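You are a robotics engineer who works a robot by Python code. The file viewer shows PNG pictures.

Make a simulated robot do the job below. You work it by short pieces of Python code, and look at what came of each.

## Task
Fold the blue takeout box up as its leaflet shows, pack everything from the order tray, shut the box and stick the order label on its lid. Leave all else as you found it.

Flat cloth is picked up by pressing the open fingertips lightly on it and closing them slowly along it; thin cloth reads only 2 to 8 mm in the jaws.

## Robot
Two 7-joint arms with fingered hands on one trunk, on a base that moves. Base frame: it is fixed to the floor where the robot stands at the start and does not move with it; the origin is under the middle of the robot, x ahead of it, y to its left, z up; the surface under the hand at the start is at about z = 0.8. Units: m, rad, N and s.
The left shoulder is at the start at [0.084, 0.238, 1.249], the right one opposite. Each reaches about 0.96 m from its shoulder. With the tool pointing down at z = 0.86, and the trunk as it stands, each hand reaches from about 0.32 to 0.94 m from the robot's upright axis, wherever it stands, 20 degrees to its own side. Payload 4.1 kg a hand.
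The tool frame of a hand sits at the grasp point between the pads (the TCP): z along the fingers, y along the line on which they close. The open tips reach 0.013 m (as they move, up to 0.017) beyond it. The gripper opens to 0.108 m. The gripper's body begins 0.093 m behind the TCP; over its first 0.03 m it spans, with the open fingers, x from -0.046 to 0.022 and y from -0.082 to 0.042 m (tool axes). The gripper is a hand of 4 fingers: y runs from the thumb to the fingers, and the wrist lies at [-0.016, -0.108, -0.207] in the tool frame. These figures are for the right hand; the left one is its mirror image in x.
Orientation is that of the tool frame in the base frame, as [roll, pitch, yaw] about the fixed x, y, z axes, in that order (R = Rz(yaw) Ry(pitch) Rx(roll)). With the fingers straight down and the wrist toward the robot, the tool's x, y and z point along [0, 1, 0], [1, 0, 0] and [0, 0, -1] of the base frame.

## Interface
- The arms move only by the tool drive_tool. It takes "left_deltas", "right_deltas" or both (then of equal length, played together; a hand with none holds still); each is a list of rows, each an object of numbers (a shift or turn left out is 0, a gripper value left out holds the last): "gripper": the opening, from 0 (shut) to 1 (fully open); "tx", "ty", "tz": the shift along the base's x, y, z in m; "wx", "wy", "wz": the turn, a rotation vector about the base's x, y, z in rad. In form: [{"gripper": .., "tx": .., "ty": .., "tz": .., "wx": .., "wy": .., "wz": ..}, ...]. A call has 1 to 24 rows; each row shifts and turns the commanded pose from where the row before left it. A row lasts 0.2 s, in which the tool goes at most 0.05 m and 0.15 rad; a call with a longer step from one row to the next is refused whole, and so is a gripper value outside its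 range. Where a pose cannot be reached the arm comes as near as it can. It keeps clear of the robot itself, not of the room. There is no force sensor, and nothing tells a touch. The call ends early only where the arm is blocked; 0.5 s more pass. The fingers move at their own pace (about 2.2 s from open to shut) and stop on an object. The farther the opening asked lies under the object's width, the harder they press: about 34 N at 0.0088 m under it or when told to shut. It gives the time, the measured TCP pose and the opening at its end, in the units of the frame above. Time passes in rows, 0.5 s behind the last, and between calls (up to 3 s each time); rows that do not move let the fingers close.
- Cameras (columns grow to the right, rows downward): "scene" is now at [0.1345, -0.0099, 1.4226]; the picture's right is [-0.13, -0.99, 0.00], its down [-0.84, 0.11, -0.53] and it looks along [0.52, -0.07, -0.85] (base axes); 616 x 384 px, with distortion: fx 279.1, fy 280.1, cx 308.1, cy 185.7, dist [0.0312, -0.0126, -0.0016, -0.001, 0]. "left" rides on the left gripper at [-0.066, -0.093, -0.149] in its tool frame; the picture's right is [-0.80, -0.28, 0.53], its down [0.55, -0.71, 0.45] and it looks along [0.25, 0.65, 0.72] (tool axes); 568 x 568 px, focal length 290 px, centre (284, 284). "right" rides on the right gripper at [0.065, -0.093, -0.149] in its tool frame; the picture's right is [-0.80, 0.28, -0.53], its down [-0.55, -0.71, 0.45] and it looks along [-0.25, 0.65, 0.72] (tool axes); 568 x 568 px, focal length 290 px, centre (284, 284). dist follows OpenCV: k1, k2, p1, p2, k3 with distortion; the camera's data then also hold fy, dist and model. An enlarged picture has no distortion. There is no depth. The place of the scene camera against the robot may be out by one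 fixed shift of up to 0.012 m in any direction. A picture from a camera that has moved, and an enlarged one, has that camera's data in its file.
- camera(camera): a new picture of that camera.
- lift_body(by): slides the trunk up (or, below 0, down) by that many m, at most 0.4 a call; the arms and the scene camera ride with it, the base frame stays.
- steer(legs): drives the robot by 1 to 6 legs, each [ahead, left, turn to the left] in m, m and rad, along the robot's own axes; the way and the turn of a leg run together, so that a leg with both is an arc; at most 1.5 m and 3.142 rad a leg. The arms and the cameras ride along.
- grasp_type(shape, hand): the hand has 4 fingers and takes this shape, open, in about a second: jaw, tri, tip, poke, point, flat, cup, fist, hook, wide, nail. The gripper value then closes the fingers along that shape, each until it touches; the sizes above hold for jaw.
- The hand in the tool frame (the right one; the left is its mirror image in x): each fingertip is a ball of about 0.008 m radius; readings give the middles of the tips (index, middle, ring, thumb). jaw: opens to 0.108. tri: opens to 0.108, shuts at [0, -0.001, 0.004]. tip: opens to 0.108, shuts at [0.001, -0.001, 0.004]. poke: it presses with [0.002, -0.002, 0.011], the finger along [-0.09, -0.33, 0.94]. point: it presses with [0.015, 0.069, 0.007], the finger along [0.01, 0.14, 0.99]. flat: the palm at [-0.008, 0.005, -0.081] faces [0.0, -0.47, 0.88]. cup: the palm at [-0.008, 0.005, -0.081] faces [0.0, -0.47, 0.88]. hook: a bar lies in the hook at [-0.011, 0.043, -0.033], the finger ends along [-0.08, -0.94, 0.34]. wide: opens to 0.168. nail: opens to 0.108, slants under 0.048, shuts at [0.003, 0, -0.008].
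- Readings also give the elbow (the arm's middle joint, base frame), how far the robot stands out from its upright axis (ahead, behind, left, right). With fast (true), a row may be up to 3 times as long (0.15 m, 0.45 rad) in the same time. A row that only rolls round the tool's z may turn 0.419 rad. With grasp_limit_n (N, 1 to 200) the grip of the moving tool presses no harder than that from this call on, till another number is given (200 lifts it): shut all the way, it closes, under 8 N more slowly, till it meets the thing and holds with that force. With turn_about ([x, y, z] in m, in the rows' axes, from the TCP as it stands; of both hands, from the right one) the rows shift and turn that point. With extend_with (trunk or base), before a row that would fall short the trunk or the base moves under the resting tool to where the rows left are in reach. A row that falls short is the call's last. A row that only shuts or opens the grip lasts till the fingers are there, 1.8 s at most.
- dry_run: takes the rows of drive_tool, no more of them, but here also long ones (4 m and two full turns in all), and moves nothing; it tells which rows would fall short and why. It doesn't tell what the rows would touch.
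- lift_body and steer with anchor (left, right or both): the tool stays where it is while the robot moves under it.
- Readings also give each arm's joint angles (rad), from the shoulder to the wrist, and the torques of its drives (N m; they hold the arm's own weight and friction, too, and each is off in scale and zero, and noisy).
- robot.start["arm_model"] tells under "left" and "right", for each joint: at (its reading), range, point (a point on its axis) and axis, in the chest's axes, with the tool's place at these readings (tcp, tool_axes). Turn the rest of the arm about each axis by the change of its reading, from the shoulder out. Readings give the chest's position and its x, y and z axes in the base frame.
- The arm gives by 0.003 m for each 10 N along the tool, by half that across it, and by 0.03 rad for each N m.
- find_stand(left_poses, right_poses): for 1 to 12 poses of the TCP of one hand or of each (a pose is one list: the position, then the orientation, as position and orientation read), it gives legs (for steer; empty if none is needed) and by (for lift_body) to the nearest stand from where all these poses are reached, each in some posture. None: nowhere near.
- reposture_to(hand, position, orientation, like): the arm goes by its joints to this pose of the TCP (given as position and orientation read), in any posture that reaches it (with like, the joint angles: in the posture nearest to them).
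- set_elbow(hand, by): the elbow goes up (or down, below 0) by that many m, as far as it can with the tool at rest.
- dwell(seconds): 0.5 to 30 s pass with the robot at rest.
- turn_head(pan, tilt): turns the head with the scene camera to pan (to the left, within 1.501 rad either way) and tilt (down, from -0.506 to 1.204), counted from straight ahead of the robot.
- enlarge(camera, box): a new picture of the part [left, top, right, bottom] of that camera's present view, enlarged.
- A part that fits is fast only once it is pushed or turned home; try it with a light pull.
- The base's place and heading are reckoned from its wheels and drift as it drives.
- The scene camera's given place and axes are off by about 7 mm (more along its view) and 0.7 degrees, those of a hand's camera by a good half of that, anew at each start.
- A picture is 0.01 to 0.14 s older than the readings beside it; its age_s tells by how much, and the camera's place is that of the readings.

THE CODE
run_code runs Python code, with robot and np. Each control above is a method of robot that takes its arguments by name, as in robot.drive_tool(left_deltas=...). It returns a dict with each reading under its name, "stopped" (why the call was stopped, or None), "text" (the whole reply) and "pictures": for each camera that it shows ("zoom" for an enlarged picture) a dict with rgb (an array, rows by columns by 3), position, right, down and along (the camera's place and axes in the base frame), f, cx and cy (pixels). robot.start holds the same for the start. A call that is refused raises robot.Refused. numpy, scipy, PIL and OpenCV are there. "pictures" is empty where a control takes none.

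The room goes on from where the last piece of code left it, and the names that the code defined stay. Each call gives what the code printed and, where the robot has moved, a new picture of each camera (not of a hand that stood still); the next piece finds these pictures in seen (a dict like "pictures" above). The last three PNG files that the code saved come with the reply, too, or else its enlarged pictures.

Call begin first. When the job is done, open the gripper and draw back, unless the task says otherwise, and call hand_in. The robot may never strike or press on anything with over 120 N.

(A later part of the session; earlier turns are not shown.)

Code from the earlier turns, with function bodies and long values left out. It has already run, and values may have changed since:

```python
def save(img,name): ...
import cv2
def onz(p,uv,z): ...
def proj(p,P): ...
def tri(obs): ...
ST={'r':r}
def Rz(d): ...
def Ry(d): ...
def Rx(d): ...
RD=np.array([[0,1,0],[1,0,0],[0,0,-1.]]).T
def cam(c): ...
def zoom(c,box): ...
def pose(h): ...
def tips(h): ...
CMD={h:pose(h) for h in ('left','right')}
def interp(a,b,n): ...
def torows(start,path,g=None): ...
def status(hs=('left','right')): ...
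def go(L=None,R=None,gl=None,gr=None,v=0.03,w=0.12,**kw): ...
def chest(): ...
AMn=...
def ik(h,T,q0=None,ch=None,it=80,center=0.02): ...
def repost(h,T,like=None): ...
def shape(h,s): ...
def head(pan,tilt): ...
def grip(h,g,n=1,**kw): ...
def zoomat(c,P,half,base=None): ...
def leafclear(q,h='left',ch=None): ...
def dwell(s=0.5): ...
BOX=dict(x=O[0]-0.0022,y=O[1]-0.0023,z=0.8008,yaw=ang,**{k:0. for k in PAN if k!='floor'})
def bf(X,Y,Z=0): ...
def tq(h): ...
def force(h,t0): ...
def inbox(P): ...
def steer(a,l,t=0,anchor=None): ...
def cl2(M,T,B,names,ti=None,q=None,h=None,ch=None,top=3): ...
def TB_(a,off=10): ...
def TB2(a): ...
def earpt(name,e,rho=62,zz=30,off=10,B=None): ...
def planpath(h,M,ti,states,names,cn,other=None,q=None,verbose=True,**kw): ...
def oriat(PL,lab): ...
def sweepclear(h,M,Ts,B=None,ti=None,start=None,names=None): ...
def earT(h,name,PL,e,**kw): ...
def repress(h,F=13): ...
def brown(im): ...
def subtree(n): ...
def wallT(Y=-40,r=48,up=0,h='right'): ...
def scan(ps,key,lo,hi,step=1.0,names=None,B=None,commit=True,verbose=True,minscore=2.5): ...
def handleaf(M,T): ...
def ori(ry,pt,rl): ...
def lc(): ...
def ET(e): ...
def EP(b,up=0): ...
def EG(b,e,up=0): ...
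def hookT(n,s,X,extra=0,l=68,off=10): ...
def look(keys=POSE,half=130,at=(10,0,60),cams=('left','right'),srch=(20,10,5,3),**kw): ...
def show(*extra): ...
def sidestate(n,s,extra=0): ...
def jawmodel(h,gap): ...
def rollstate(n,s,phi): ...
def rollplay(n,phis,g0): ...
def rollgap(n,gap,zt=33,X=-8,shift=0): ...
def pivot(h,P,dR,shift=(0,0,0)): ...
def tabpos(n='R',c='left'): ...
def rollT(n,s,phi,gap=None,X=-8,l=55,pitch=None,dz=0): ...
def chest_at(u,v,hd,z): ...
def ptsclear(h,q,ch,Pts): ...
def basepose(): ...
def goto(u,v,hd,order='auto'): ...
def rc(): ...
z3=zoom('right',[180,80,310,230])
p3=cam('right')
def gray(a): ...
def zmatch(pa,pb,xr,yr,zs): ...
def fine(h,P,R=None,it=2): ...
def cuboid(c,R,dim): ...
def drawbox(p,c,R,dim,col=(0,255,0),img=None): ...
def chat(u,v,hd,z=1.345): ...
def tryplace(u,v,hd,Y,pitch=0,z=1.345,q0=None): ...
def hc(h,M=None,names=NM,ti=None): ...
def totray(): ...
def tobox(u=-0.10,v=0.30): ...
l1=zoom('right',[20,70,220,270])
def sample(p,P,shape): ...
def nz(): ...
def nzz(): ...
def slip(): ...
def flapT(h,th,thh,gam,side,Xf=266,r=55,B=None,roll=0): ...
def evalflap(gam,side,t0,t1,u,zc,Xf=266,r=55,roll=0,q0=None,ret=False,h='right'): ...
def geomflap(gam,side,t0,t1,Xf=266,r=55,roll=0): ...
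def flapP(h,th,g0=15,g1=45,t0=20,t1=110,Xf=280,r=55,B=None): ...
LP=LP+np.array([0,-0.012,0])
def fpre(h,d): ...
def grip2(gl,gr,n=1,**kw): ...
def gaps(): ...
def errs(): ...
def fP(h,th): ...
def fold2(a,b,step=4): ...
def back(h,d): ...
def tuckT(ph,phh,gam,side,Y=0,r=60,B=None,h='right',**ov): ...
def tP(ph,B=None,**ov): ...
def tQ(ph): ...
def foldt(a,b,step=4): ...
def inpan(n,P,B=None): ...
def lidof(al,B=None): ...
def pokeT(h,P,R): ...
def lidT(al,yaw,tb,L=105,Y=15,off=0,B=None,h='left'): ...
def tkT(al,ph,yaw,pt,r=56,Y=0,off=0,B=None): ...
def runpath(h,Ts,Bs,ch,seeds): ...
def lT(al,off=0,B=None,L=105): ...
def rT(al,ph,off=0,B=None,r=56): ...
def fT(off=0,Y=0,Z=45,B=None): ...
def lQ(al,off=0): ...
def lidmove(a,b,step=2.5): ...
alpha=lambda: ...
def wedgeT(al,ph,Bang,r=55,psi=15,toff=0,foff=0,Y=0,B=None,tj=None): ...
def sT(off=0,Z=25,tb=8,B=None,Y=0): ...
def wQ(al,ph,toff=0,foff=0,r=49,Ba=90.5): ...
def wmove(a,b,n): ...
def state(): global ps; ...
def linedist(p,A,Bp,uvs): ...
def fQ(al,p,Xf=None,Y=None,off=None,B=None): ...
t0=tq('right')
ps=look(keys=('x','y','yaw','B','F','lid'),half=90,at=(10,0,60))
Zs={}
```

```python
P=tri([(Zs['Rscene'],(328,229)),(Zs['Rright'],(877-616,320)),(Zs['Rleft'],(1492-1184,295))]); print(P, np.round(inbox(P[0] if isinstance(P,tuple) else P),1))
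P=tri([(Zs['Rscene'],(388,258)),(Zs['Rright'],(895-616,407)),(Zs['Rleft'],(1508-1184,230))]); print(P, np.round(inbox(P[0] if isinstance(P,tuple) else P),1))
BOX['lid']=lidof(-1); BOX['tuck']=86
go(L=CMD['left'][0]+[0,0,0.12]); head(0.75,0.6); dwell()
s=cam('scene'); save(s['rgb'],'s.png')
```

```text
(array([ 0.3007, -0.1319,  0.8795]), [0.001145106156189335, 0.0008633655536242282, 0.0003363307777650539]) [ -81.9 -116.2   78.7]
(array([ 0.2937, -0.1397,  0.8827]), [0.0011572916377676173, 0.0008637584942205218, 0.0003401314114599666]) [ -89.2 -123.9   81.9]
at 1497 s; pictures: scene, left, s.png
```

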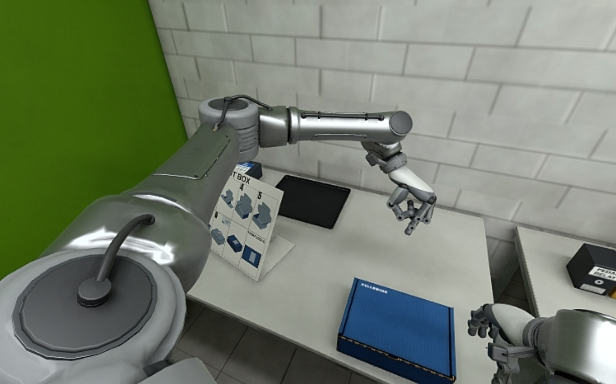

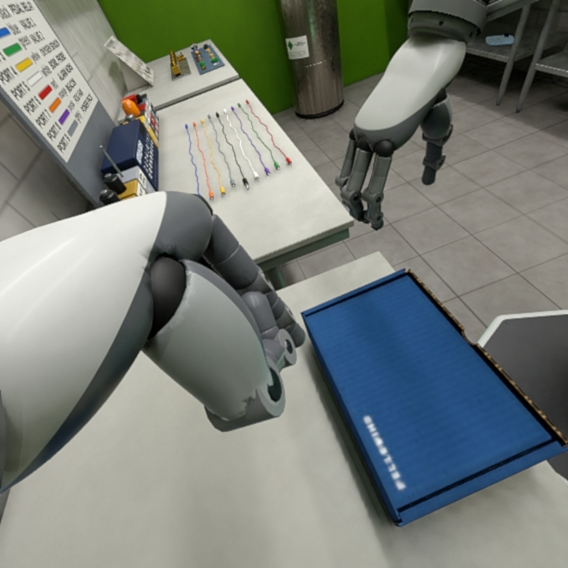

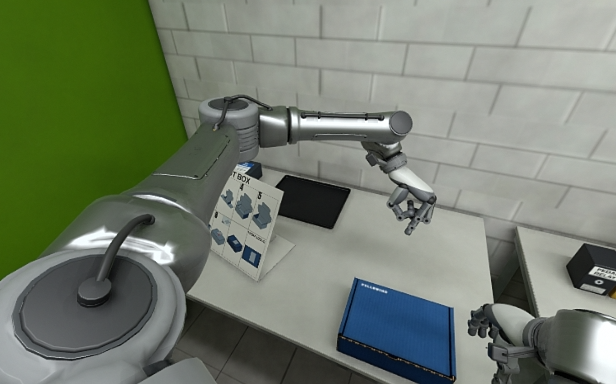

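```python
obs={'freeL':[(z3,(134,39)),(l1,(37,130))],'freeR':[(z3,(83,187)),(l1,(82,309)),(p3,(275,107))],'blueR':[(z3,(405,345)),(l1,(438,328)),(p3,(333,151))],'blueL':[(z3,(422,203)),(l1,(385,185))],
 'barR':[(z3,(168,260)),(l1,(208,343))],'barRf':[(z3,(150,252)),(l1,(181,343))],'topRF':[(z3,(172,287)),(l1,(220,368))],'botRF':[(z3,(116,422)),(l1,(207,484))],'topRB':[(z3,(463,420)),(l1,(514,372))]}
for k,o in obs.items():
    P,e=tri(o); print(k,np.round(P,4),np.round(e,4))
print(LP[LP[:,2]>1.06][[0,-1]], LP[LP[:,2]<0.815].min(0),LP[LP[:,2]<0.815].max(0))
```

```text
freeL [0.7965 0.7415 0.9046] [0.0003 0.0003]
freeR [0.7962 0.7016 0.8768] [0.0029 0.0025 0.0012]
blueR [0.9069 0.6966 0.8801] [0.0031 0.0022 0.0012]
blueL [0.897  0.7404 0.9038] [0.0006 0.0006]
barR [0.8214 0.6638 0.9038] [0.0008 0.0008]
barRf [0.8162 0.6682 0.899 ] [0.0002 0.0002]
topRF [0.8241 0.6594 0.8988] [0.0001 0.0001]
botRF [0.8252 0.6636 0.8295] [0. 0.]
topRB [0.9196 0.6579 0.8999] [0.0006 0.0006]
[[0.535 0.354 1.073]
 [0.628 0.766 1.073]] [0.392 0.382 0.807] [0.482 0.795 0.807]
at 1497 s; pictures: none, as the robot has not moved
```

```python
go(L=(np.array([0.47,0.13,1.28]),Rz(-85)@RD),R=(np.array([0.33,-0.30,1.18]),Rz(45)@RD)); status()
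shape('right','tip'); grip('right',0.35,1)
goto(-0.19,0.022,0); goto(-0.15,0.42,0); head(0.2,0.6); lc(); print(leafclear(ST['r']['right_joint angles'],'right')); dwell()
s=cam('scene'); status()
```

```text
left p [0.4683 0.1292 1.2833] err [-1.7 -0.8  3.3] rot [-0.1 -0.1  0.1] gap 0.0 elb [0.23 0.48 1.46] q [1.433, 1.555, -1.121, 1.922, 2.152, -1.098, -0.471]
right p [ 0.3306 -0.3009  1.1803] err [ 0.6 -0.9  0.3] rot [ 0.3  0.3 -0.1] gap 0.075 elb [-0.03 -0.58  1.4 ] q [1.361, 1.175, -1.216, 2.101, 1.593, -0.878, 0.108]
base [-0.188  0.019 -0.011]
base [-0.149  0.419 -0.027]
leaf 0.313
0.19489717352217045
left p [0.4443 0.7283 1.2835] err [-0.1 -0.1  0.1] rot [0. 0. 0.] gap 0.0 elb [0.11 0.99 1.46] q [1.433, 1.555, -1.121, 1.922, 2.154, -1.1, -0.471]
right p [0.4477 0.2771 1.1796] err [-0.1 -0.1  0. ] rot [ 0.1 -0.1 -0. ] gap 0.0374 elb [ 0.2 -0.1  1.4] q [1.36, 1.175, -1.216, 2.103, 1.593, -0.876, 0.11]
at 1510 s; pictures: scene, right, left
```

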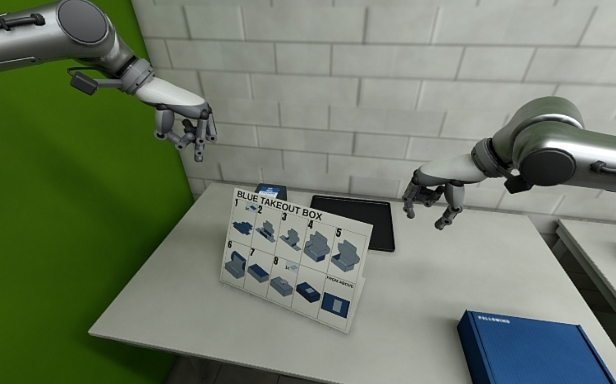

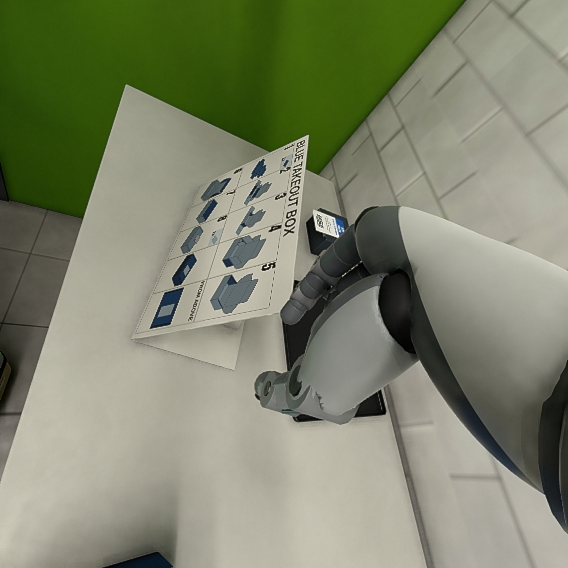

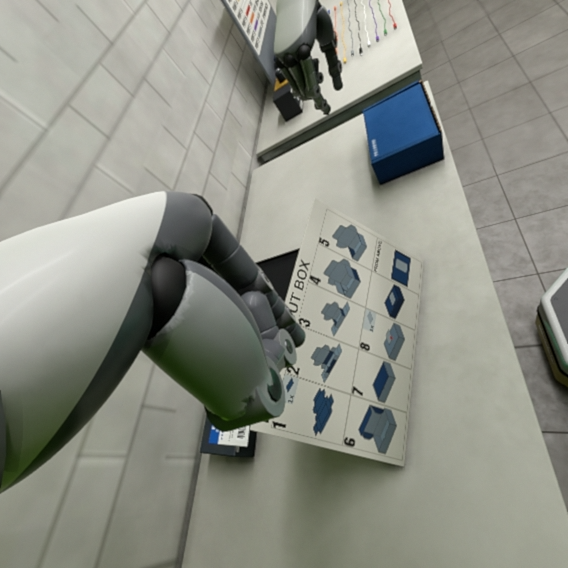

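```python
za=zoom('scene',[306,282,366,320]); save(za['rgb'],'za.png')
zb=zoom('scene',[258,258,338,308]); save(zb['rgb'],'zb.png')
zc=zoom('right',[138,275,202,339]); save(zc['rgb'],'zc.png')
```

```text
at 1510 s; pictures: za.png, zb.png, zc.png
```

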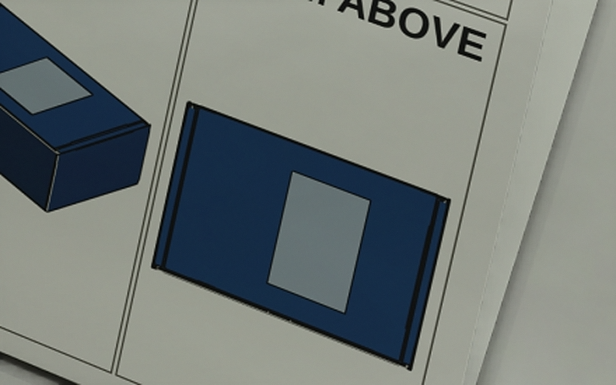

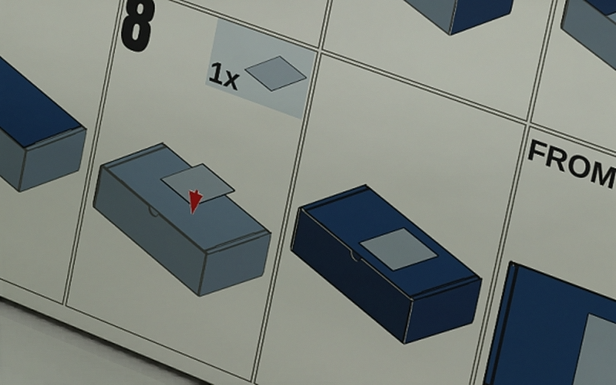

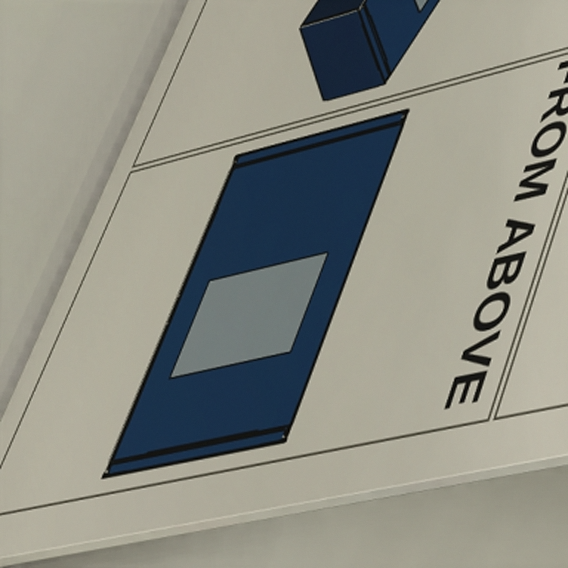

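```python
dst=np.float32([[85,127.5],[85,-127.5],[-85.3,-127.5],[-85.3,127.5]])
for src,lab in (([[188,101],[450,199],[411,370],[152,266]],[[293,171],[371,200],[346,314],[268,283]]),([[408,110],[286,441],[103,477],[235,156]],[[328,252],[291,351],[170,378],[210,281]])):
    H=cv2.getPerspectiveTransform(np.float32(src),dst); C=cv2.perspectiveTransform(np.float32([lab]),H)[0]; print(np.round(C,1).tolist(),np.round(C.mean(0),1))
for nm,a,b,c in (('TR',(372,225),(279,314),(317,198)),('BR',(347,334),(132,338),(424,259)),('TL',(234,187),(309,135),None),('BL',(219,281),None,(405,466))):
    o=[(s,a)]+([(cam('right'),b)] if b else [])+([(cam('left'),c)] if c else []); P,e=tri(o); print(nm,np.round(P,3),np.round(e,4))
```

```text
[[56.29999923706055, 16.700000762939453], [56.79999923706055, -58.79999923706055], [-57.599998474121094, -59.400001525878906], [-57.599998474121094, 16.799999237060547]] [ -0.5 -21.2]
[[56.79999923706055, 18.200000762939453], [57.099998474121094, -57.599998474121094], [-57.0, -58.20000076293945], [-56.20000076293945, 17.399999618530273]] [  0.2 -20. ]
TR [0.533 0.359 1.06 ] [0.0075 0.0079 0.0006]
BR [0.393 0.397 0.808] [0.0015 0.0034 0.0028]
TL [0.645 0.769 1.061] [0.0006 0.0006]
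BL [0.493 0.801 0.805] [0.0013 0.0013]
at 1510 s; pictures: none, as the robot has not moved
```

```python
go(R=CMD['right'][0]+[0,-0.05,0.05])
goto(-0.10,0.33,27.8); lc(); goto(0.10,0.362,27.8); lc(); print(leafclear(ST['r']['right_joint angles'],'right')); head(0.0,0.7)
go(R=(np.array([0.80,0.55,1.05]),Rz(70)@RD)); print(leafclear(ST['r']['right_joint angles'],'right')); dwell(); status()
C0=np.array([0.85,0.735,0.878])
A1=zoomat('right',C0,90); A2=zoomat('scene',C0,32); save(A1['rgb'],'A1.png'); save(A2['rgb'],'A2.png'); print(proj(cam('left'),C0))
```

```text
base [-0.102  0.336  0.469]
leaf 0.437
base [0.105 0.358 0.473]
leaf 0.331
0.26576148182453885
0.15272898594080891
left p [0.4737 0.912  1.2838] err [-2.1 -0.1 -0.4] rot [-0.1 -0.1  0. ] gap 0.0 elb [0.05 0.98 1.46] q [1.433, 1.555, -1.121, 1.922, 2.154, -1.1, -0.471]
right p [0.8012 0.5495 1.0478] err [ 1.2 -0.5 -2.2] rot [ 0.1  0.2 -0.1] gap 0.0374 elb [0.66 0.12 1.31] q [1.189, 0.955, -1.319, 1.756, 1.169, -0.764, 0.424]
[[294.7765 274.9732]]
at 1522 s; pictures: scene, right, left, A1.png, A2.png
```

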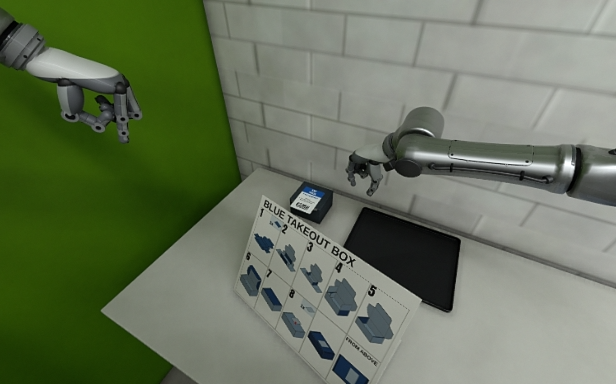

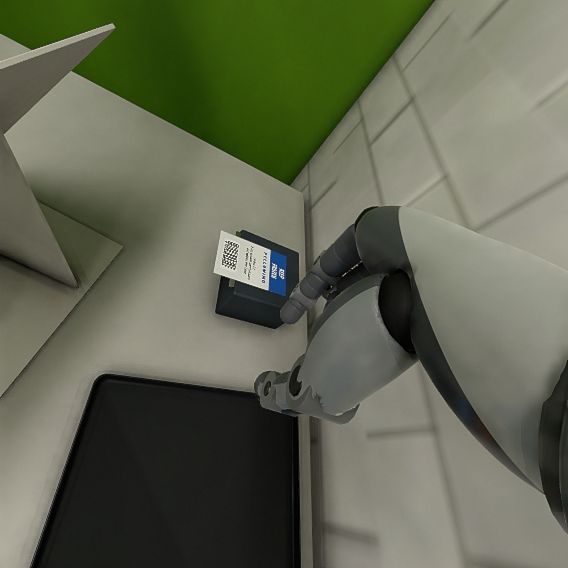

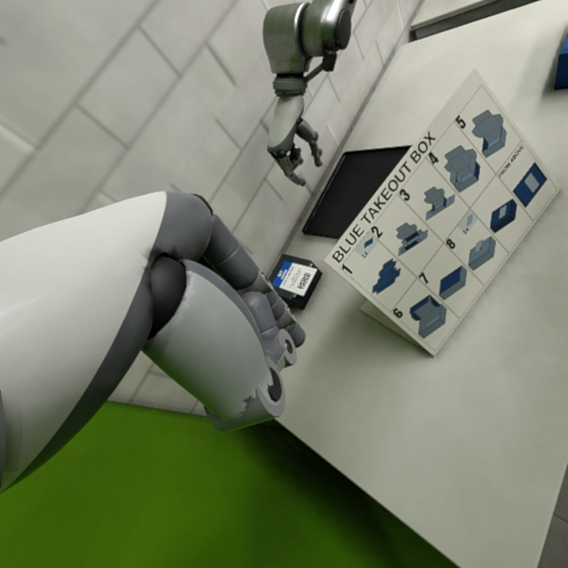

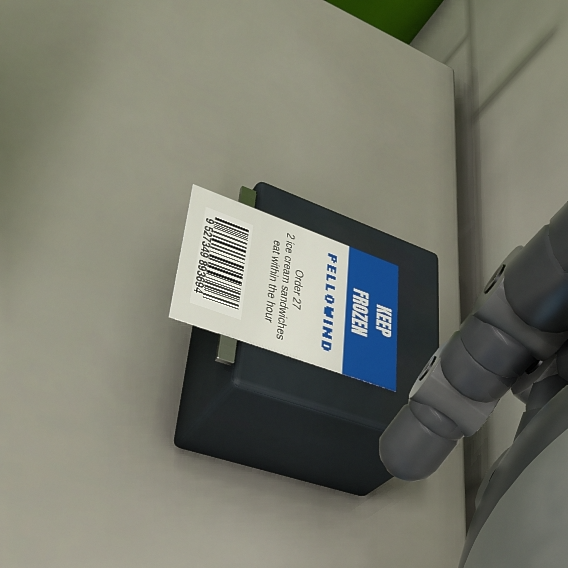

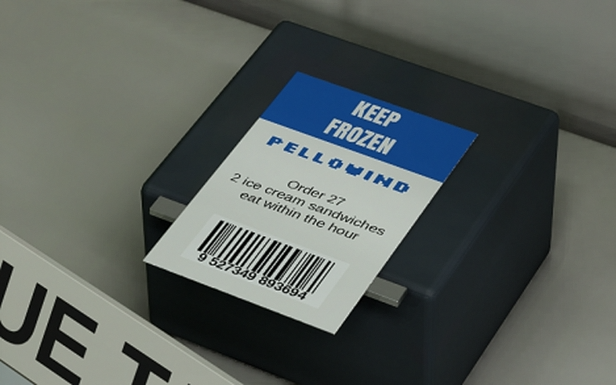

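```python
obs={'freeL':[(A1,(193,184)),(A2,(143,260))],'freeR':[(A1,(168,317)),(A2,(335,335))],'blueR':[(A1,(396,391)),(A2,(478,133))],'blueL':[(A1,(399,266)),(A2,(297,72))],
 'barRf':[(A1,(217,358)),(A2,(397,302))],'barRb':[(A1,(233,362)),(A2,(406,289))],'topRF':[(A1,(235,381)),(A2,(430,293))],'topLF':[(A1,(257,184)),(A2,(142,189))]}
LB={}
for k,o in obs.items():
    P,e=tri(o); LB[k]=P; print(k,np.round(P,4),np.round(e,4))
print(np.linalg.norm(LB['freeL']-LB['freeR']),np.linalg.norm(LB['freeR']-LB['blueR']))
def sideR(az,down=0,roll=0):
    # fingers point along azimuth az, nose-down by 'down', thumb on top
    return Rz(az)@Ry(down)@Rx(roll)@np.array([[0,0,1],[-1,0,0],[0,-1,0.]])
print(np.linalg.det(sideR(60)))
ch=chest()
for az in (50,60,70,80):
    T=(np.array([0.808,0.725,0.878]),sideR(az,5))
    for q0 in (ST['r']['right_joint angles'],[1.0,0.7,-1.4,1.6,0.3,-0.8,-1.5]):
        q,ep,er,P=ik('right',T,q0,ch,center=0.01); print(az,np.round(q,2),round(ep,4),np.round(P[3],2),round(leafclear(q,'right'),3),np.round(P[5],2))
```

```text
freeL [0.8    0.7754 0.8755] [0.0008 0.0008]
freeR [0.7974 0.6997 0.8756] [0.0011 0.0011]
blueR [0.9089 0.6958 0.8783] [0.001 0.001]
blueL [0.9121 0.7716 0.8766] [0.0012 0.0012]
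barRf [0.821  0.6875 0.8751] [0.001 0.001]
barRb [0.8281 0.6875 0.8752] [0.0012 0.0012]
topRF [0.8302 0.6792 0.8747] [0.001 0.001]
topLF [0.833  0.7941 0.8726] [0.0001 0.0001]
0.07572066187971972 0.11153391234781852
1.0
50 [ 1.05  0.36 -1.74  1.08  0.1  -0.5  -1.48] 0.0 [0.61 0.29 1.17] 0.03 [0.67 0.58 1.  ]
50 [ 0.95  0.35 -1.55  1.09  0.13 -0.54 -1.71] 0.0 [0.59 0.28 1.14] 0.021 [0.67 0.58 1.  ]
60 [ 1.09  0.4  -1.83  1.03 -0.02 -0.28 -1.39] 0.0 [0.62 0.29 1.18] 0.052 [0.7  0.56 1.  ]
60 [ 1.    0.4  -1.64  1.07  0.16 -0.34 -1.76] 0.0 [0.61 0.27 1.16] 0.045 [0.7  0.56 1.  ]
70 [ 1.07  0.42 -1.79  0.89 -0.34  0.   -1.23] 0.0 [0.62 0.28 1.18] 0.067 [0.73 0.55 1.  ]
70 [ 1.05  0.43 -1.75  1.    0.15 -0.11 -1.76] 0.0 [0.62 0.27 1.17] 0.066 [0.73 0.55 1.  ]
80 [ 0.67  0.07 -0.36  1.01  0.79 -0.86  2.49] 0.0 [0.5  0.31 1.06] -0.037 [0.76 0.53 1.  ]
80 [ 1.08  0.41 -1.81  0.85  0.04  0.17 -1.71] 0.0 [0.62 0.28 1.18] 0.075 [0.76 0.53 1.  ]
at 1522 s; pictures: none, as the robot has not moved
```

```python
RS=sideR(75,0); PG=np.array([0.8085,0.724,0.8765])
def pinT(P,R): return (np.array(P)-R@np.array([0.002,-0.001,0.0035]),R)
TG=pinT(PG,RS); Tso=(TG[0]-RS[:,2]*0.075+[0,0,0.01],RS)
Tm=(np.array([0.795,0.62,0.985]),interp(CMD['right'],Tso,2)[0][1])
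q=np.array(ST['r']['right_joint angles']); a=CMD['right']
for T in (Tm,Tso,TG):
    for S in interp(a,T,6): q,ep,er,P=ik('right',S,q,it=30,center=0.003)
    a=T; print(np.round(q,2),round(ep,4),np.round(P[3],2),round(leafclear(q,'right'),3))
print(robot.dry_run(right_deltas=torows(CMD['right'],[Tm,Tso,TG]))['text'][:200])
def rl(): 
    c=leafclear(ST['r']['right_joint angles'],'right'); print('leaf',round(c,3),np.round(ST['r']['right_joint angles'],2))
    if c<0.035: raise RuntimeError('leaflet near')
go(R=Tm,gr=0.27); rl()
go(R=(Tso[0]+[0,0,0.05],interp(Tm,Tso,3)[1][1]),w=0.08); rl()
```

```text
[ 0.94  0.74 -1.08  1.46  1.36 -0.69  1.47] 0.0 [0.64 0.15 1.2 ] 0.165
[ 0.45  0.27 -0.51  1.39  0.77 -0.76  2.74] 0.0 [0.48 0.21 1.02] 0.03
[ 0.59 -0.02 -0.21  1.05  0.68 -0.8   2.45] 0.0 [0.47 0.32 1.04] -0.041
every row is in reach
right fingertips at the last pose, as now bent (base frame): [[0.58, 0.339, 0.848], [0.566, 0.285, 0.879], [0.548, 0.278, 0.883], [0.578, 0.338, 0.902]]
leaf 0.169 [ 0.95  0.76 -1.12  1.48  1.34 -0.66  1.51]
leaf 0.087 [ 0.66  0.59 -0.92  1.49  0.99 -0.6   2.54]
at 1528 s; pictures: scene, right
```

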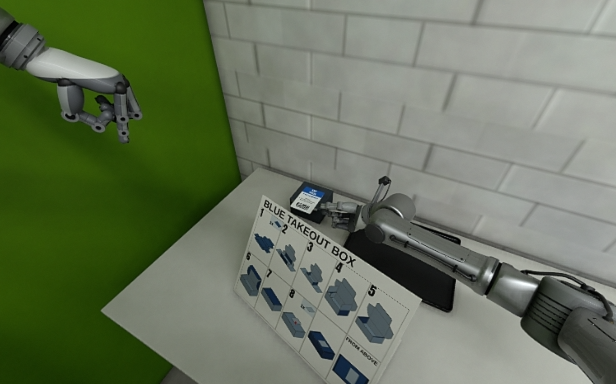

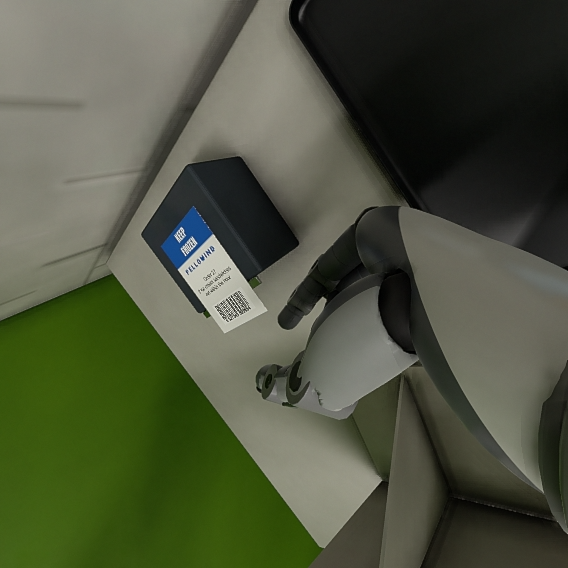

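```python
A3=zoomat('right',np.array([0.83,0.735,0.8765]),110)
go(R=Tm,w=0.08); rl()
def simpath(h,q,start,Ts,ch,n=6):
    out=[]; a=start; m=AMn[h]['rng']; lf=9; epm=0; mar=9; jm=0
    for T in Ts:
        for S in interp(a,T,n):
            q2,ep,er,P=ik(h,S,q,ch,it=25,center=0.003); jm=max(jm,np.abs(q2-q).max()); q=q2; lf=min(lf,leafclear(q,h,ch)); epm=max(epm,ep+0.1*er); mar=min(mar,np.minimum(q-m[:,0],m[:,1]-q).min())
        a=T; out.append(q)
    return out,round(float(lf),3),round(float(epm),4),round(float(mar),2),round(float(jm),2),P
for u,v,hd in ((0.105,0.358,27),(0.12,0.25,40),(0.12,0.2,50),(0.12,0.28,55),(0.12,0.3,70)):
  for az in (60,75):
    ch=chat(u,v,hd,chest()[0][2]); R=sideR(az); TGx=pinT(PG,R); Tsx=(TGx[0]-R[:,2]*0.075,R); Thi=(Tsx[0]+[-0.03,-0.08,0.33],R); Tout=(TGx[0]+[-0.06,-0.02,0.03],R)
    q0,ep,er,P=ik('right',TGx,[1.05,0.5,-1.7,1.0,0.15,-0.3,-1.76],ch,center=0.01)
    o,*r=simpath('right',q0,TGx,[Tsx,Thi],ch); o2,*r2=simpath('right',o[-1],Thi,[Tsx,TGx,Tout],ch)
    print(u,v,hd,az,np.round(q0,2),round(ep,3),'hi',np.round(o[-1],2),r[:4],r2[:4])
```

```text
leaf 0.17 [ 0.96  0.77 -1.14  1.48  1.37 -0.64  1.51]
0.105 0.358 27 60 [ 0.91  0.37 -1.53  0.99 -0.11 -0.28 -1.63] 0.0 hi [ 1.37  1.13 -1.62  2.24  0.38 -0.76 -1.71] [0.031, 0.0, 0.28, 0.22] [0.019, 0.0, 0.38, 0.22]
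0.105 0.358 27 75 [ 0.93  0.39 -1.55  0.83 -0.22  0.1  -1.65] 0.0 hi [ 1.69  1.19 -2.08  2.   -0.06 -0.15 -1.34] [0.052, 0.0, 0.49, 0.22] [0.042, 0.0, 0.59, 0.23]
0.12 0.25 40 60 [ 0.88  0.4  -1.45  0.93 -0.09 -0.36 -1.6 ] 0.0 hi [ 1.22  1.13 -1.44  2.23  0.41 -0.98 -1.7 ] [0.037, 0.0, 0.28, 0.23] [0.028, 0.0, 0.38, 0.23]
0.12 0.25 40 75 [ 0.9   0.44 -1.49  0.81 -0.18 -0.   -1.61] 0.0 hi [ 1.58  1.27 -1.94  2.1   0.24 -0.4  -1.57] [0.081, 0.0, 0.42, 0.23] [0.071, 0.0, 0.51, 0.24]
0.12 0.2 50 60 [ 0.83  0.51 -1.37  0.94 -0.09 -0.4  -1.56] 0.0 hi [ 1.1   1.24 -1.33  2.25  0.41 -1.05 -1.68] [0.037, 0.0, 0.26, 0.23] [0.029, 0.0, 0.37, 0.23]
0.12 0.2 50 75 [ 0.84  0.56 -1.41  0.84 -0.19 -0.05 -1.58] 0.0 hi [ 1.44  1.41 -1.82  2.14  0.32 -0.49 -1.65] [0.093, 0.0, 0.37, 0.23] [0.073, 0.0, 0.47, 0.24]
0.12 0.28 55 60 [ 0.63  0.81 -1.29  1.31 -0.24 -0.51 -1.45] 0.0 hi [ 0.85  1.59 -1.23  2.46  0.29 -0.95 -1.59] [0.037, 0.0, 0.05, 0.21] [0.029, 0.0, 0.16, 0.21]
0.12 0.28 55 75 [ 0.62  0.85 -1.25  1.2  -0.36 -0.14 -1.5 ] 0.0 hi [ 1.1   1.76 -1.59  2.32  0.23 -0.42 -1.69] [0.108, 0.0, 0.19, 0.21] [0.075, 0.0, 0.31, 0.23]
0.12 0.3 70 60 [ 0.33  1.11 -1.14  1.5  -0.43 -0.56 -1.16] 0.0 hi [ 0.18  2.19 -1.    2.48 -0.31 -0.65 -0.81] [0.037, 0.0, 0.03, 0.23] [0.029, 0.0, 0.1, 0.23]
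0.12 0.3 70 75 [ 0.18  1.09 -0.87  1.36 -0.67 -0.15 -1.23] 0.0 hi [-0.1   2.38 -0.8   2.16 -1.39 -0.42  0.26] [0.108, 0.0, 0.19, 0.64] [0.075, 0.0, 0.4, 0.49]
at 1531 s; pictures: scene, right, 2990_zoom.png
```

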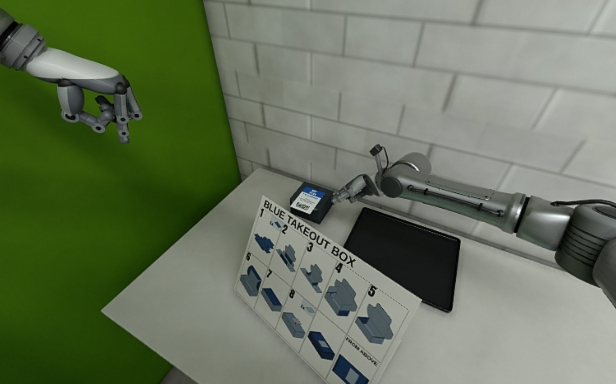

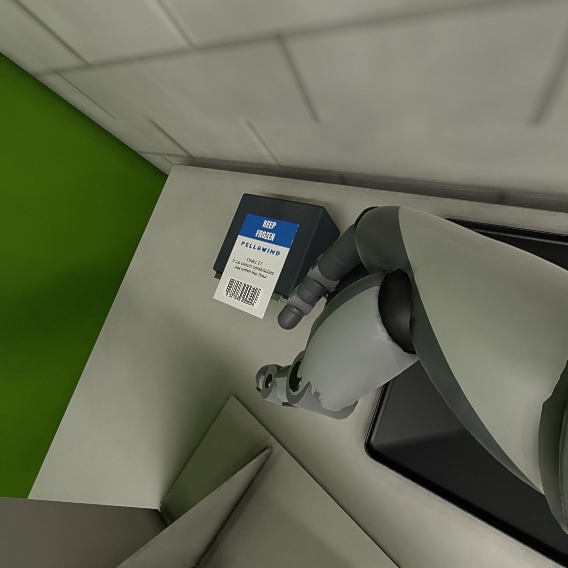

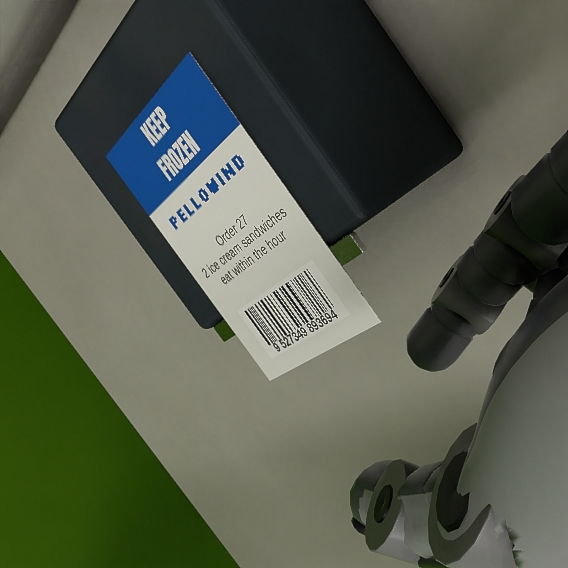

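```python
go(R=np.array([0.76,0.42,1.22])); rl()
steer(-0.35,-0.05); goto(-0.33,-0.10,50); print(np.round(pose('right')[0],3),np.round(pose('left')[0],3))
FS=(0.10,0.22,50); ch=chat(*FS,chest()[0][2])
Thi=(Tso[0]+[-0.02,-0.10,0.31],RS)
q0,ep,er,P=ik('right',TG,[0.84,0.56,-1.41,0.84,-0.19,-0.05,-1.58],ch,center=0.01); o,*r=simpath('right',q0,TG,[Tso,Thi],ch); print(np.round(q0,2),np.round(o[-1],2),r[:4])
u,v,hd=basepose(); dh=np.degrees(hd)-FS[2]
Tn=(np.array([u,v,0])+Rz(dh)@(Thi[0]-np.array([FS[0],FS[1],0])),Rz(dh)@RS); print(np.round(Tn[0],3))
repost('right',Tn,like=o[-1]); status()
```

```text
leaf 0.303 [ 0.97  1.45 -0.86  2.04  1.81 -0.84  1.46]
base [-0.1826  0.1607] 0.469
base [-0.332 -0.102  0.846]
[0.255 0.192 1.221] [-0.189  0.548  1.284]
[ 0.82  0.59 -1.37  0.82 -0.31  0.02 -1.5 ] [ 1.48  1.5  -1.95  2.1   0.17 -0.34 -1.55] [0.084, 0.0, 0.41, 0.22]
[0.343 0.209 1.195]
left p [-0.189   0.5484  1.284 ] err [ 0.4  0.4 -0.4] rot [0.  0.1 0. ] gap 0.0 elb [-0.61  0.46  1.46] q [1.428, 1.552, -1.112, 1.918, 2.152, -1.105, -0.469]
right p [0.3441 0.2091 1.1944] err [ 1.1  0.3 -1.1] rot [ 0.1 -0.1  0.1] gap 0.0276 elb [ 0.26 -0.3   1.44] q [1.471, 1.529, -1.93, 2.126, 0.168, -0.344, -1.567]
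at 1544 s; pictures: scene, right, left
```

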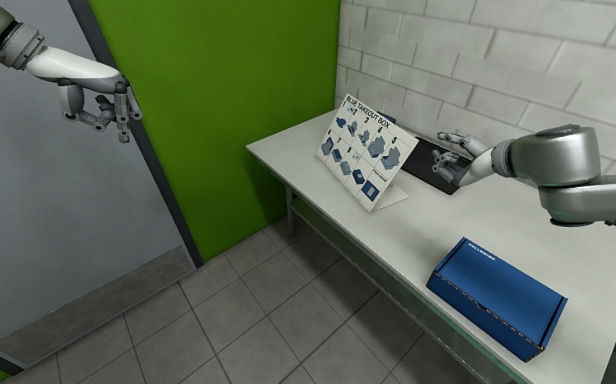

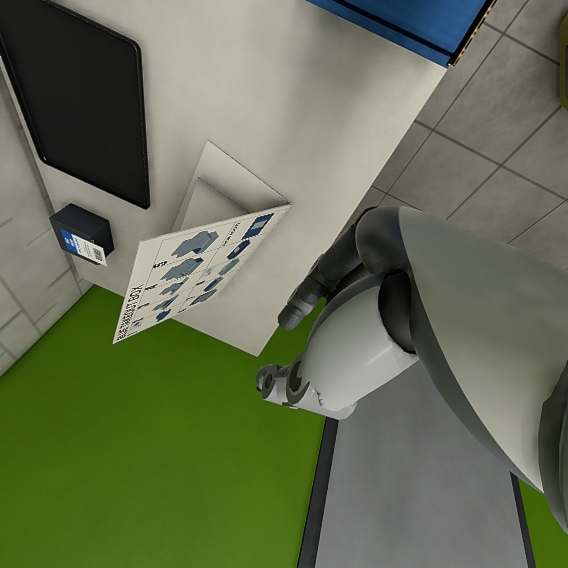

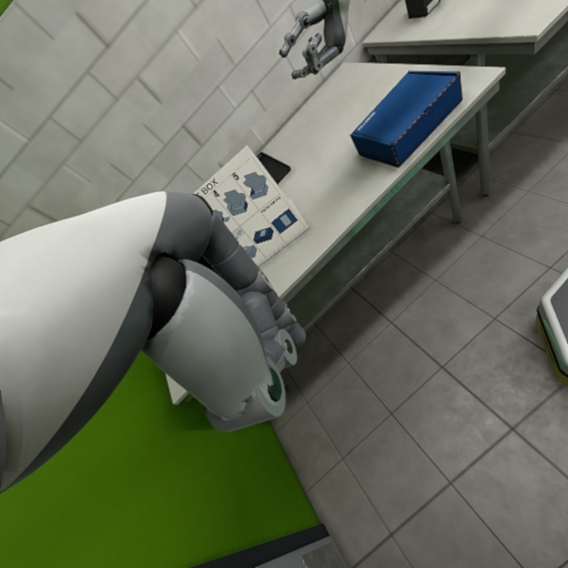

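```python
goto(0.0,0.145,50); rl(); goto(0.10,0.22,50); rl(); head(-0.3,0.65)
go(R=(Tso[0]+[-0.0,-0.06,0.20],RS)); rl()
go(R=(Tso[0]+[-0.0,-0.03,0.10],RS),v=0.02); rl(); dwell()
A4=zoomat('right',np.array([0.83,0.735,0.8765]),100); A5=zoomat('scene',C0,32); A6=zoomat('left',C0,40); status()
def dots(z,Ps,col=(255,0,0)):
    im=z['rgb'].copy()
    for uv in proj(z,np.array(Ps)): cv2.circle(im,(int(round(uv[0])),int(round(uv[1]))),3,col,1)
    return im
LC=[LB[k] for k in ('freeL','freeR','blueR','blueL')]
save(dots(A4,LC),'A4.png'); save(dots(A5,LC),'A5.png'); save(dots(A6,LC),'A6.png')
```

```text
base [-0.     0.146  0.847]
leaf 0.103 [ 1.47  1.53 -1.93  2.13  0.17 -0.34 -1.57]
base [0.1   0.217 0.849]
leaf 0.166 [ 1.47  1.53 -1.93  2.13  0.17 -0.34 -1.57]
leaf 0.139 [ 1.16  1.27 -1.73  1.84 -0.05 -0.33 -1.45]
leaf 0.115 [ 0.93  1.05 -1.57  1.57 -0.2  -0.28 -1.42]
left p [0.242  0.8678 1.2834] err [-1.3 -1.5  0.5] rot [0.1 0.1 0.1] gap 0.0 elb [-0.18  0.78  1.46] q [1.428, 1.553, -1.112, 1.92, 2.152, -1.103, -0.469]
right p [0.7863 0.6192 0.9846] err [ 0.1  0.5 -0.9] rot [ 0.   0.1 -0.2] gap 0.0276 elb [0.7  0.12 1.25] q [0.934, 1.051, -1.576, 1.569, -0.202, -0.283, -1.422]
at 1556 s; pictures: scene, right, left, A4.png, A5.png, A6.png
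```

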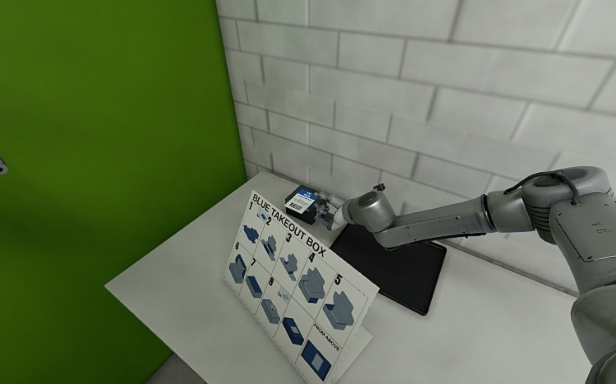

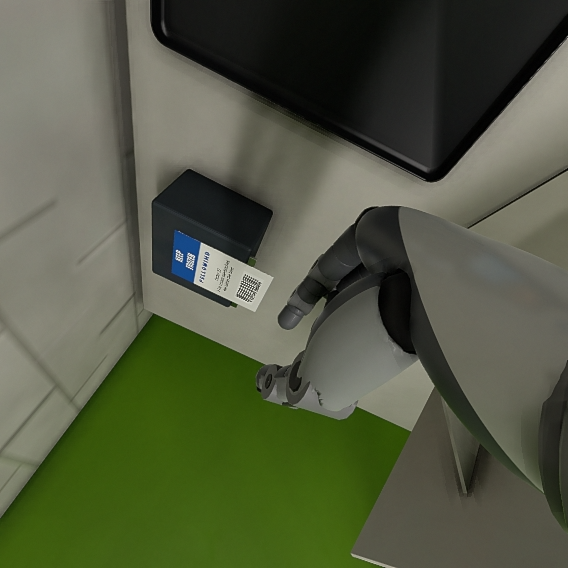

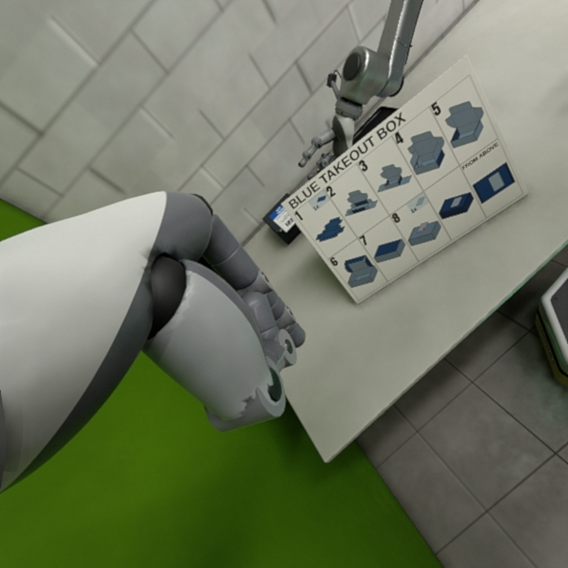

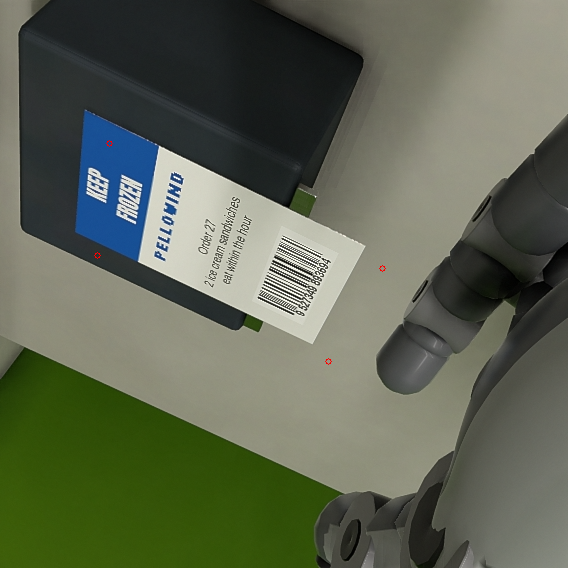

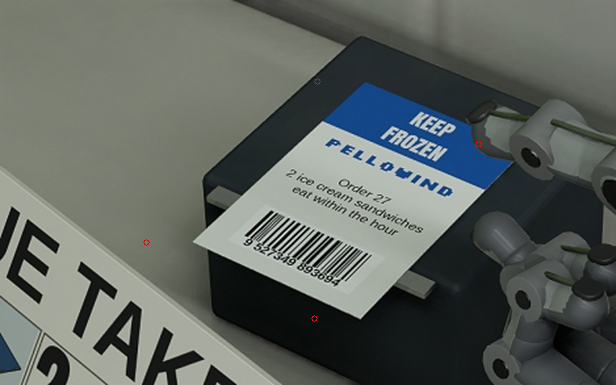

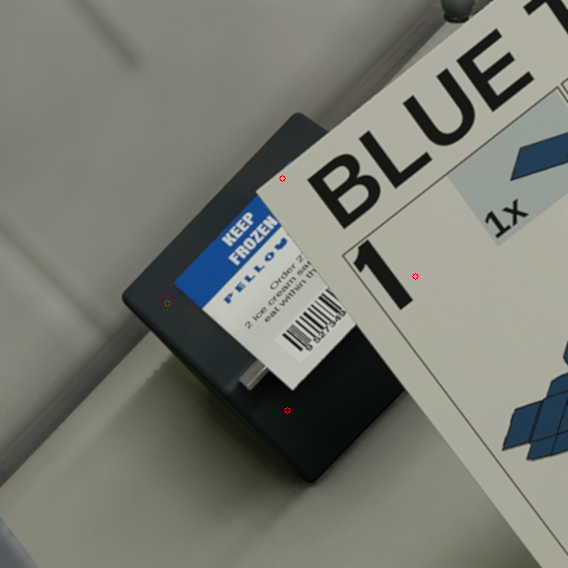

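```python
obs={'freeL':[(A4,(313,344)),(A5,(193,242)),(A6,(293,390))],'freeR':[(A4,(365,245)),(A5,(361,320))],'blueL':[(A4,(75,233)),(A5,(363,83)),(A6,(174,283))],'barRf':[(A4,(316,196)),(A5,(424,294))]}
old=dict(LB)
for k,o in obs.items():
    P,e=tri(o); LB[k]=P; print(k,np.round(P,4),np.round(e,4),np.round((P-old[k])*1000,1))
LB['blueR']=onz(A4,(86,110),0.8768); print(LB['blueR'],onz(A4,(365,245),0.8765),onz(A4,(313,344),0.8765))
LP=LP+np.r_[(LB['freeL']-old['freeL'])[:2],0]
ey=(LB['freeL']-LB['freeR']); ey[2]=0; ey/=np.linalg.norm(ey); ex=np.array([ey[1],-ey[0],0]); print('label yaw',np.degrees(np.arctan2(ex[1],ex[0])))
PG=LB['freeR']+0.0095*ex+0.023*ey; PG[2]=0.876; TG=pinT(PG,RS); print(PG)
Tso=(TG[0]-RS[:,2]*0.06,RS)
go(R=(Tso[0]+[0,0,0.04],RS),v=0.02); rl(); go(R=Tso,v=0.012); print(fine('right',Tso[0])); rl(); dwell()
A7=zoomat('right',PG,110); A8=zoomat('scene',PG,32)
LC=[LB[k] for k in ('freeL','freeR','blueR','blueL')]
save(dots(A7,LC+[PG]),'A7.png'); save(dots(A8,LC+[PG]),'A8.png'); print(np.round(tips('right'),4))
```

```text
freeL [0.8099 0.7653 0.8741] [0.0026 0.0036 0.0022] [  9.9 -10.1  -1.4]
freeR [0.806  0.6858 0.8775] [0.0024 0.0024] [  8.5 -13.9   1.9]
blueL [0.9228 0.7604 0.8747] [0.0028 0.0036 0.0019] [ 10.7 -11.2  -1.9]
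barRf [0.8291 0.6732 0.8772] [0.0022 0.0022] [  8.2 -14.2   2.1]
[0.9189 0.6858 0.8768] [0.8069 0.6904 0.8765] [0.8093 0.7663 0.8765]
label yaw -2.806812123556518
[0.8166 0.7083 0.876 ]
leaf 0.11 [ 0.81  0.86 -1.44  1.27 -0.29 -0.16 -1.46]
[0.  0.1 1.1]
leaf 0.098 [ 0.72  0.77 -1.34  1.13 -0.35 -0.1  -1.5 ]
[[0.7995 0.6517 0.854 ]
 [0.776  0.6012 0.8797]
 [0.7558 0.5968 0.8844]
 [0.7979 0.6508 0.8987]]
at 1560 s; pictures: scene, right, A7.png, A8.png
```

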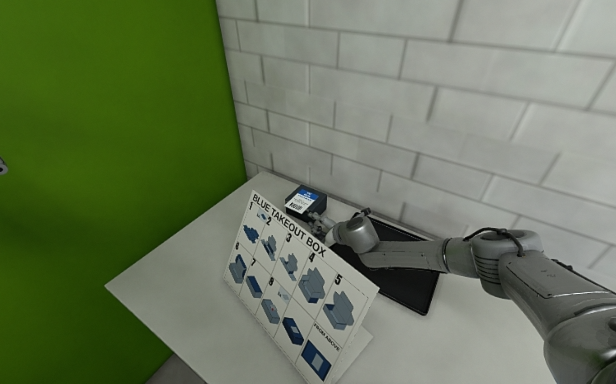

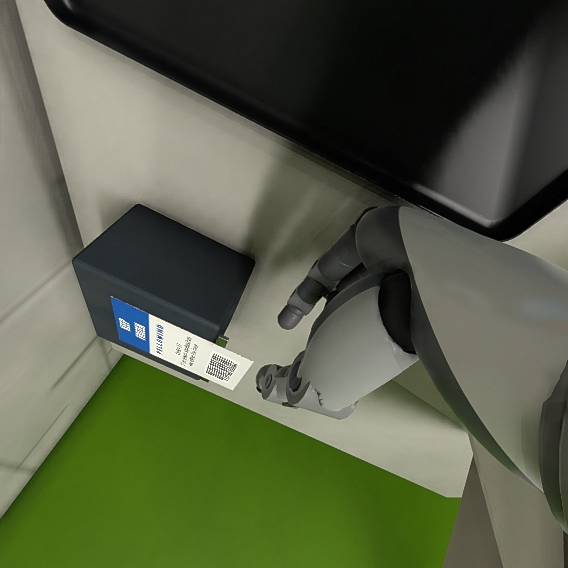

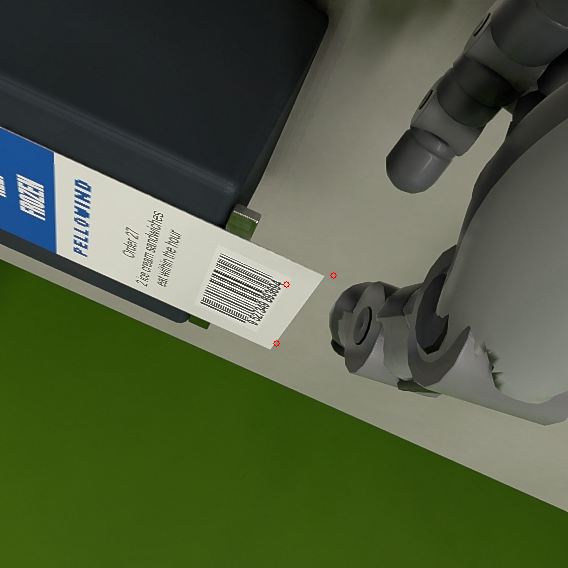

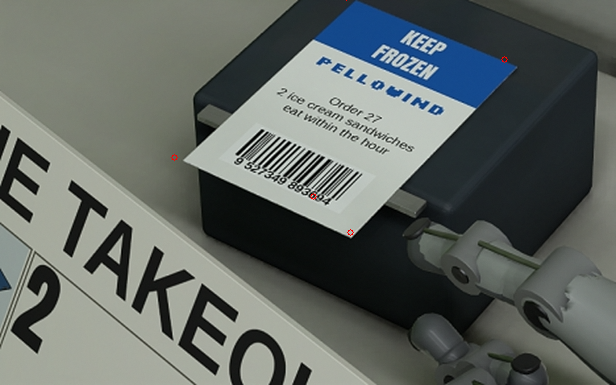

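```python
for k,a,b in (('freeR',(365,245),(324,275)),('freeL',(313,344),(272,349)),('barRf',(316,196),(261,213))):
    P,e=tri([(A4,a),(A7,b)]); print(k,np.round(P,4),np.round(e,4)); LB[k]=P
ey=(LB['freeL']-LB['freeR']); ey[2]=0; ey/=np.linalg.norm(ey); ex=np.array([ey[1],-ey[0],0]); print('label yaw',np.degrees(np.arctan2(ex[1],ex[0])),'bar front',(LB['barRf']-LB['freeR'])@ex)
zL=(LB['freeR'][2]+0.8765)/2
PG=LB['freeR']+0.0100*ex+0.022*ey; PG[2]=zL; TG=pinT(PG,RS); print(PG)
T1=TG[0]-RS[:,2]*0.03; go(R=(T1,RS),v=0.008); print(fine('right',T1)); go(R=CMD['right'][0]+RS[:,2]*0.03,v=0.005); print(fine('right',TG[0])); rl(); dwell()
A9=zoomat('right',PG,90); A10=zoomat('scene',PG,26); save(A9['rgb'],'A9.png'); save(A10['rgb'],'A10.png'); print(np.round(tips('right'),4))
```

```text
freeR [0.8074 0.6912 0.876 ] [0.0006 0.0006]
freeL [0.8098 0.7674 0.8759] [0.0005 0.0005]
barRf [0.8315 0.6849 0.8694] [0.0005 0.0005]
label yaw -1.7937245178458667 bar front 0.02421577245747568
[0.8181 0.7129 0.8762]
[ 0.1  1.5 -0.4]
[-0.6 -0.6  0.3]
leaf 0.07 [ 0.83  0.6  -1.37  0.84 -0.3   0.02 -1.51]
[[0.816  0.7146 0.8534]
 [0.7925 0.6641 0.8791]
 [0.7723 0.6597 0.8838]
 [0.8144 0.7137 0.8981]]
at 1565 s; pictures: scene, right, A9.png, A10.png
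```

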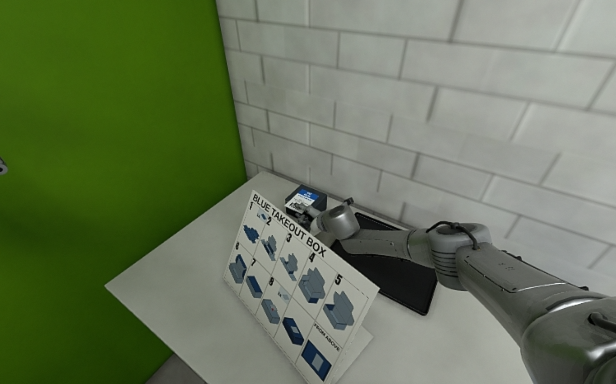

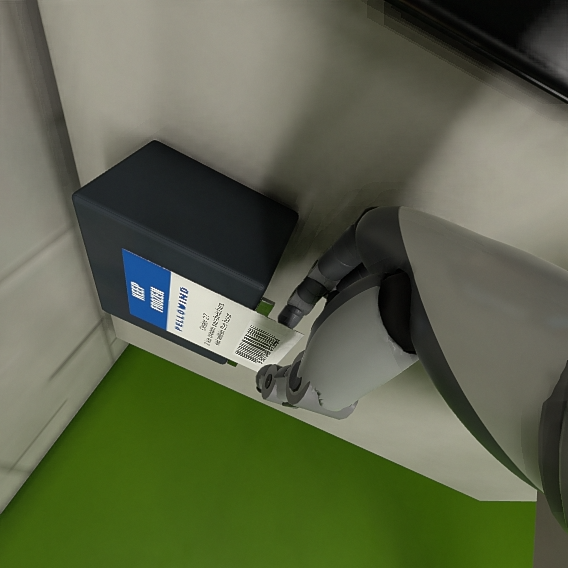

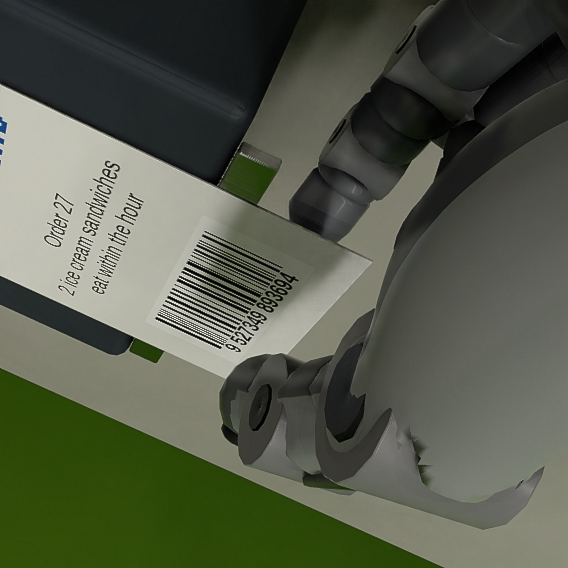

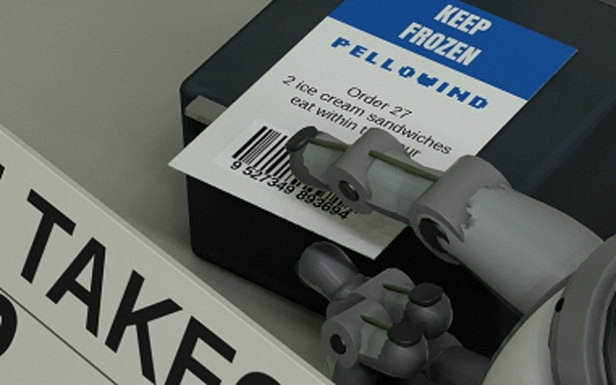

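```python
go(R=CMD['right'][0]+[0.0015,0,-0.001]); grip('right',0,2,grasp_limit_n=20); dwell(); print(gaps(),errs(),np.round(tips('right')[[0,3]],4).tolist())
A9=zoomat('right',PG+[0.03,0.01,0],120); A10=zoomat('scene',PG+[0.03,0.01,0],28); save(A9['rgb'],'A9.png'); save(A10['rgb'],'A10.png'); GL0=pose('right')
```

```text
[0.0, 0.0001] [[-1.2, -0.3, 0.7], [-1.3, 1.2, -0.2]] [[0.8179, 0.7149, 0.8712], [0.8165, 0.7134, 0.8814]]
at 1568 s; pictures: scene, right, A9.png, A10.png
```

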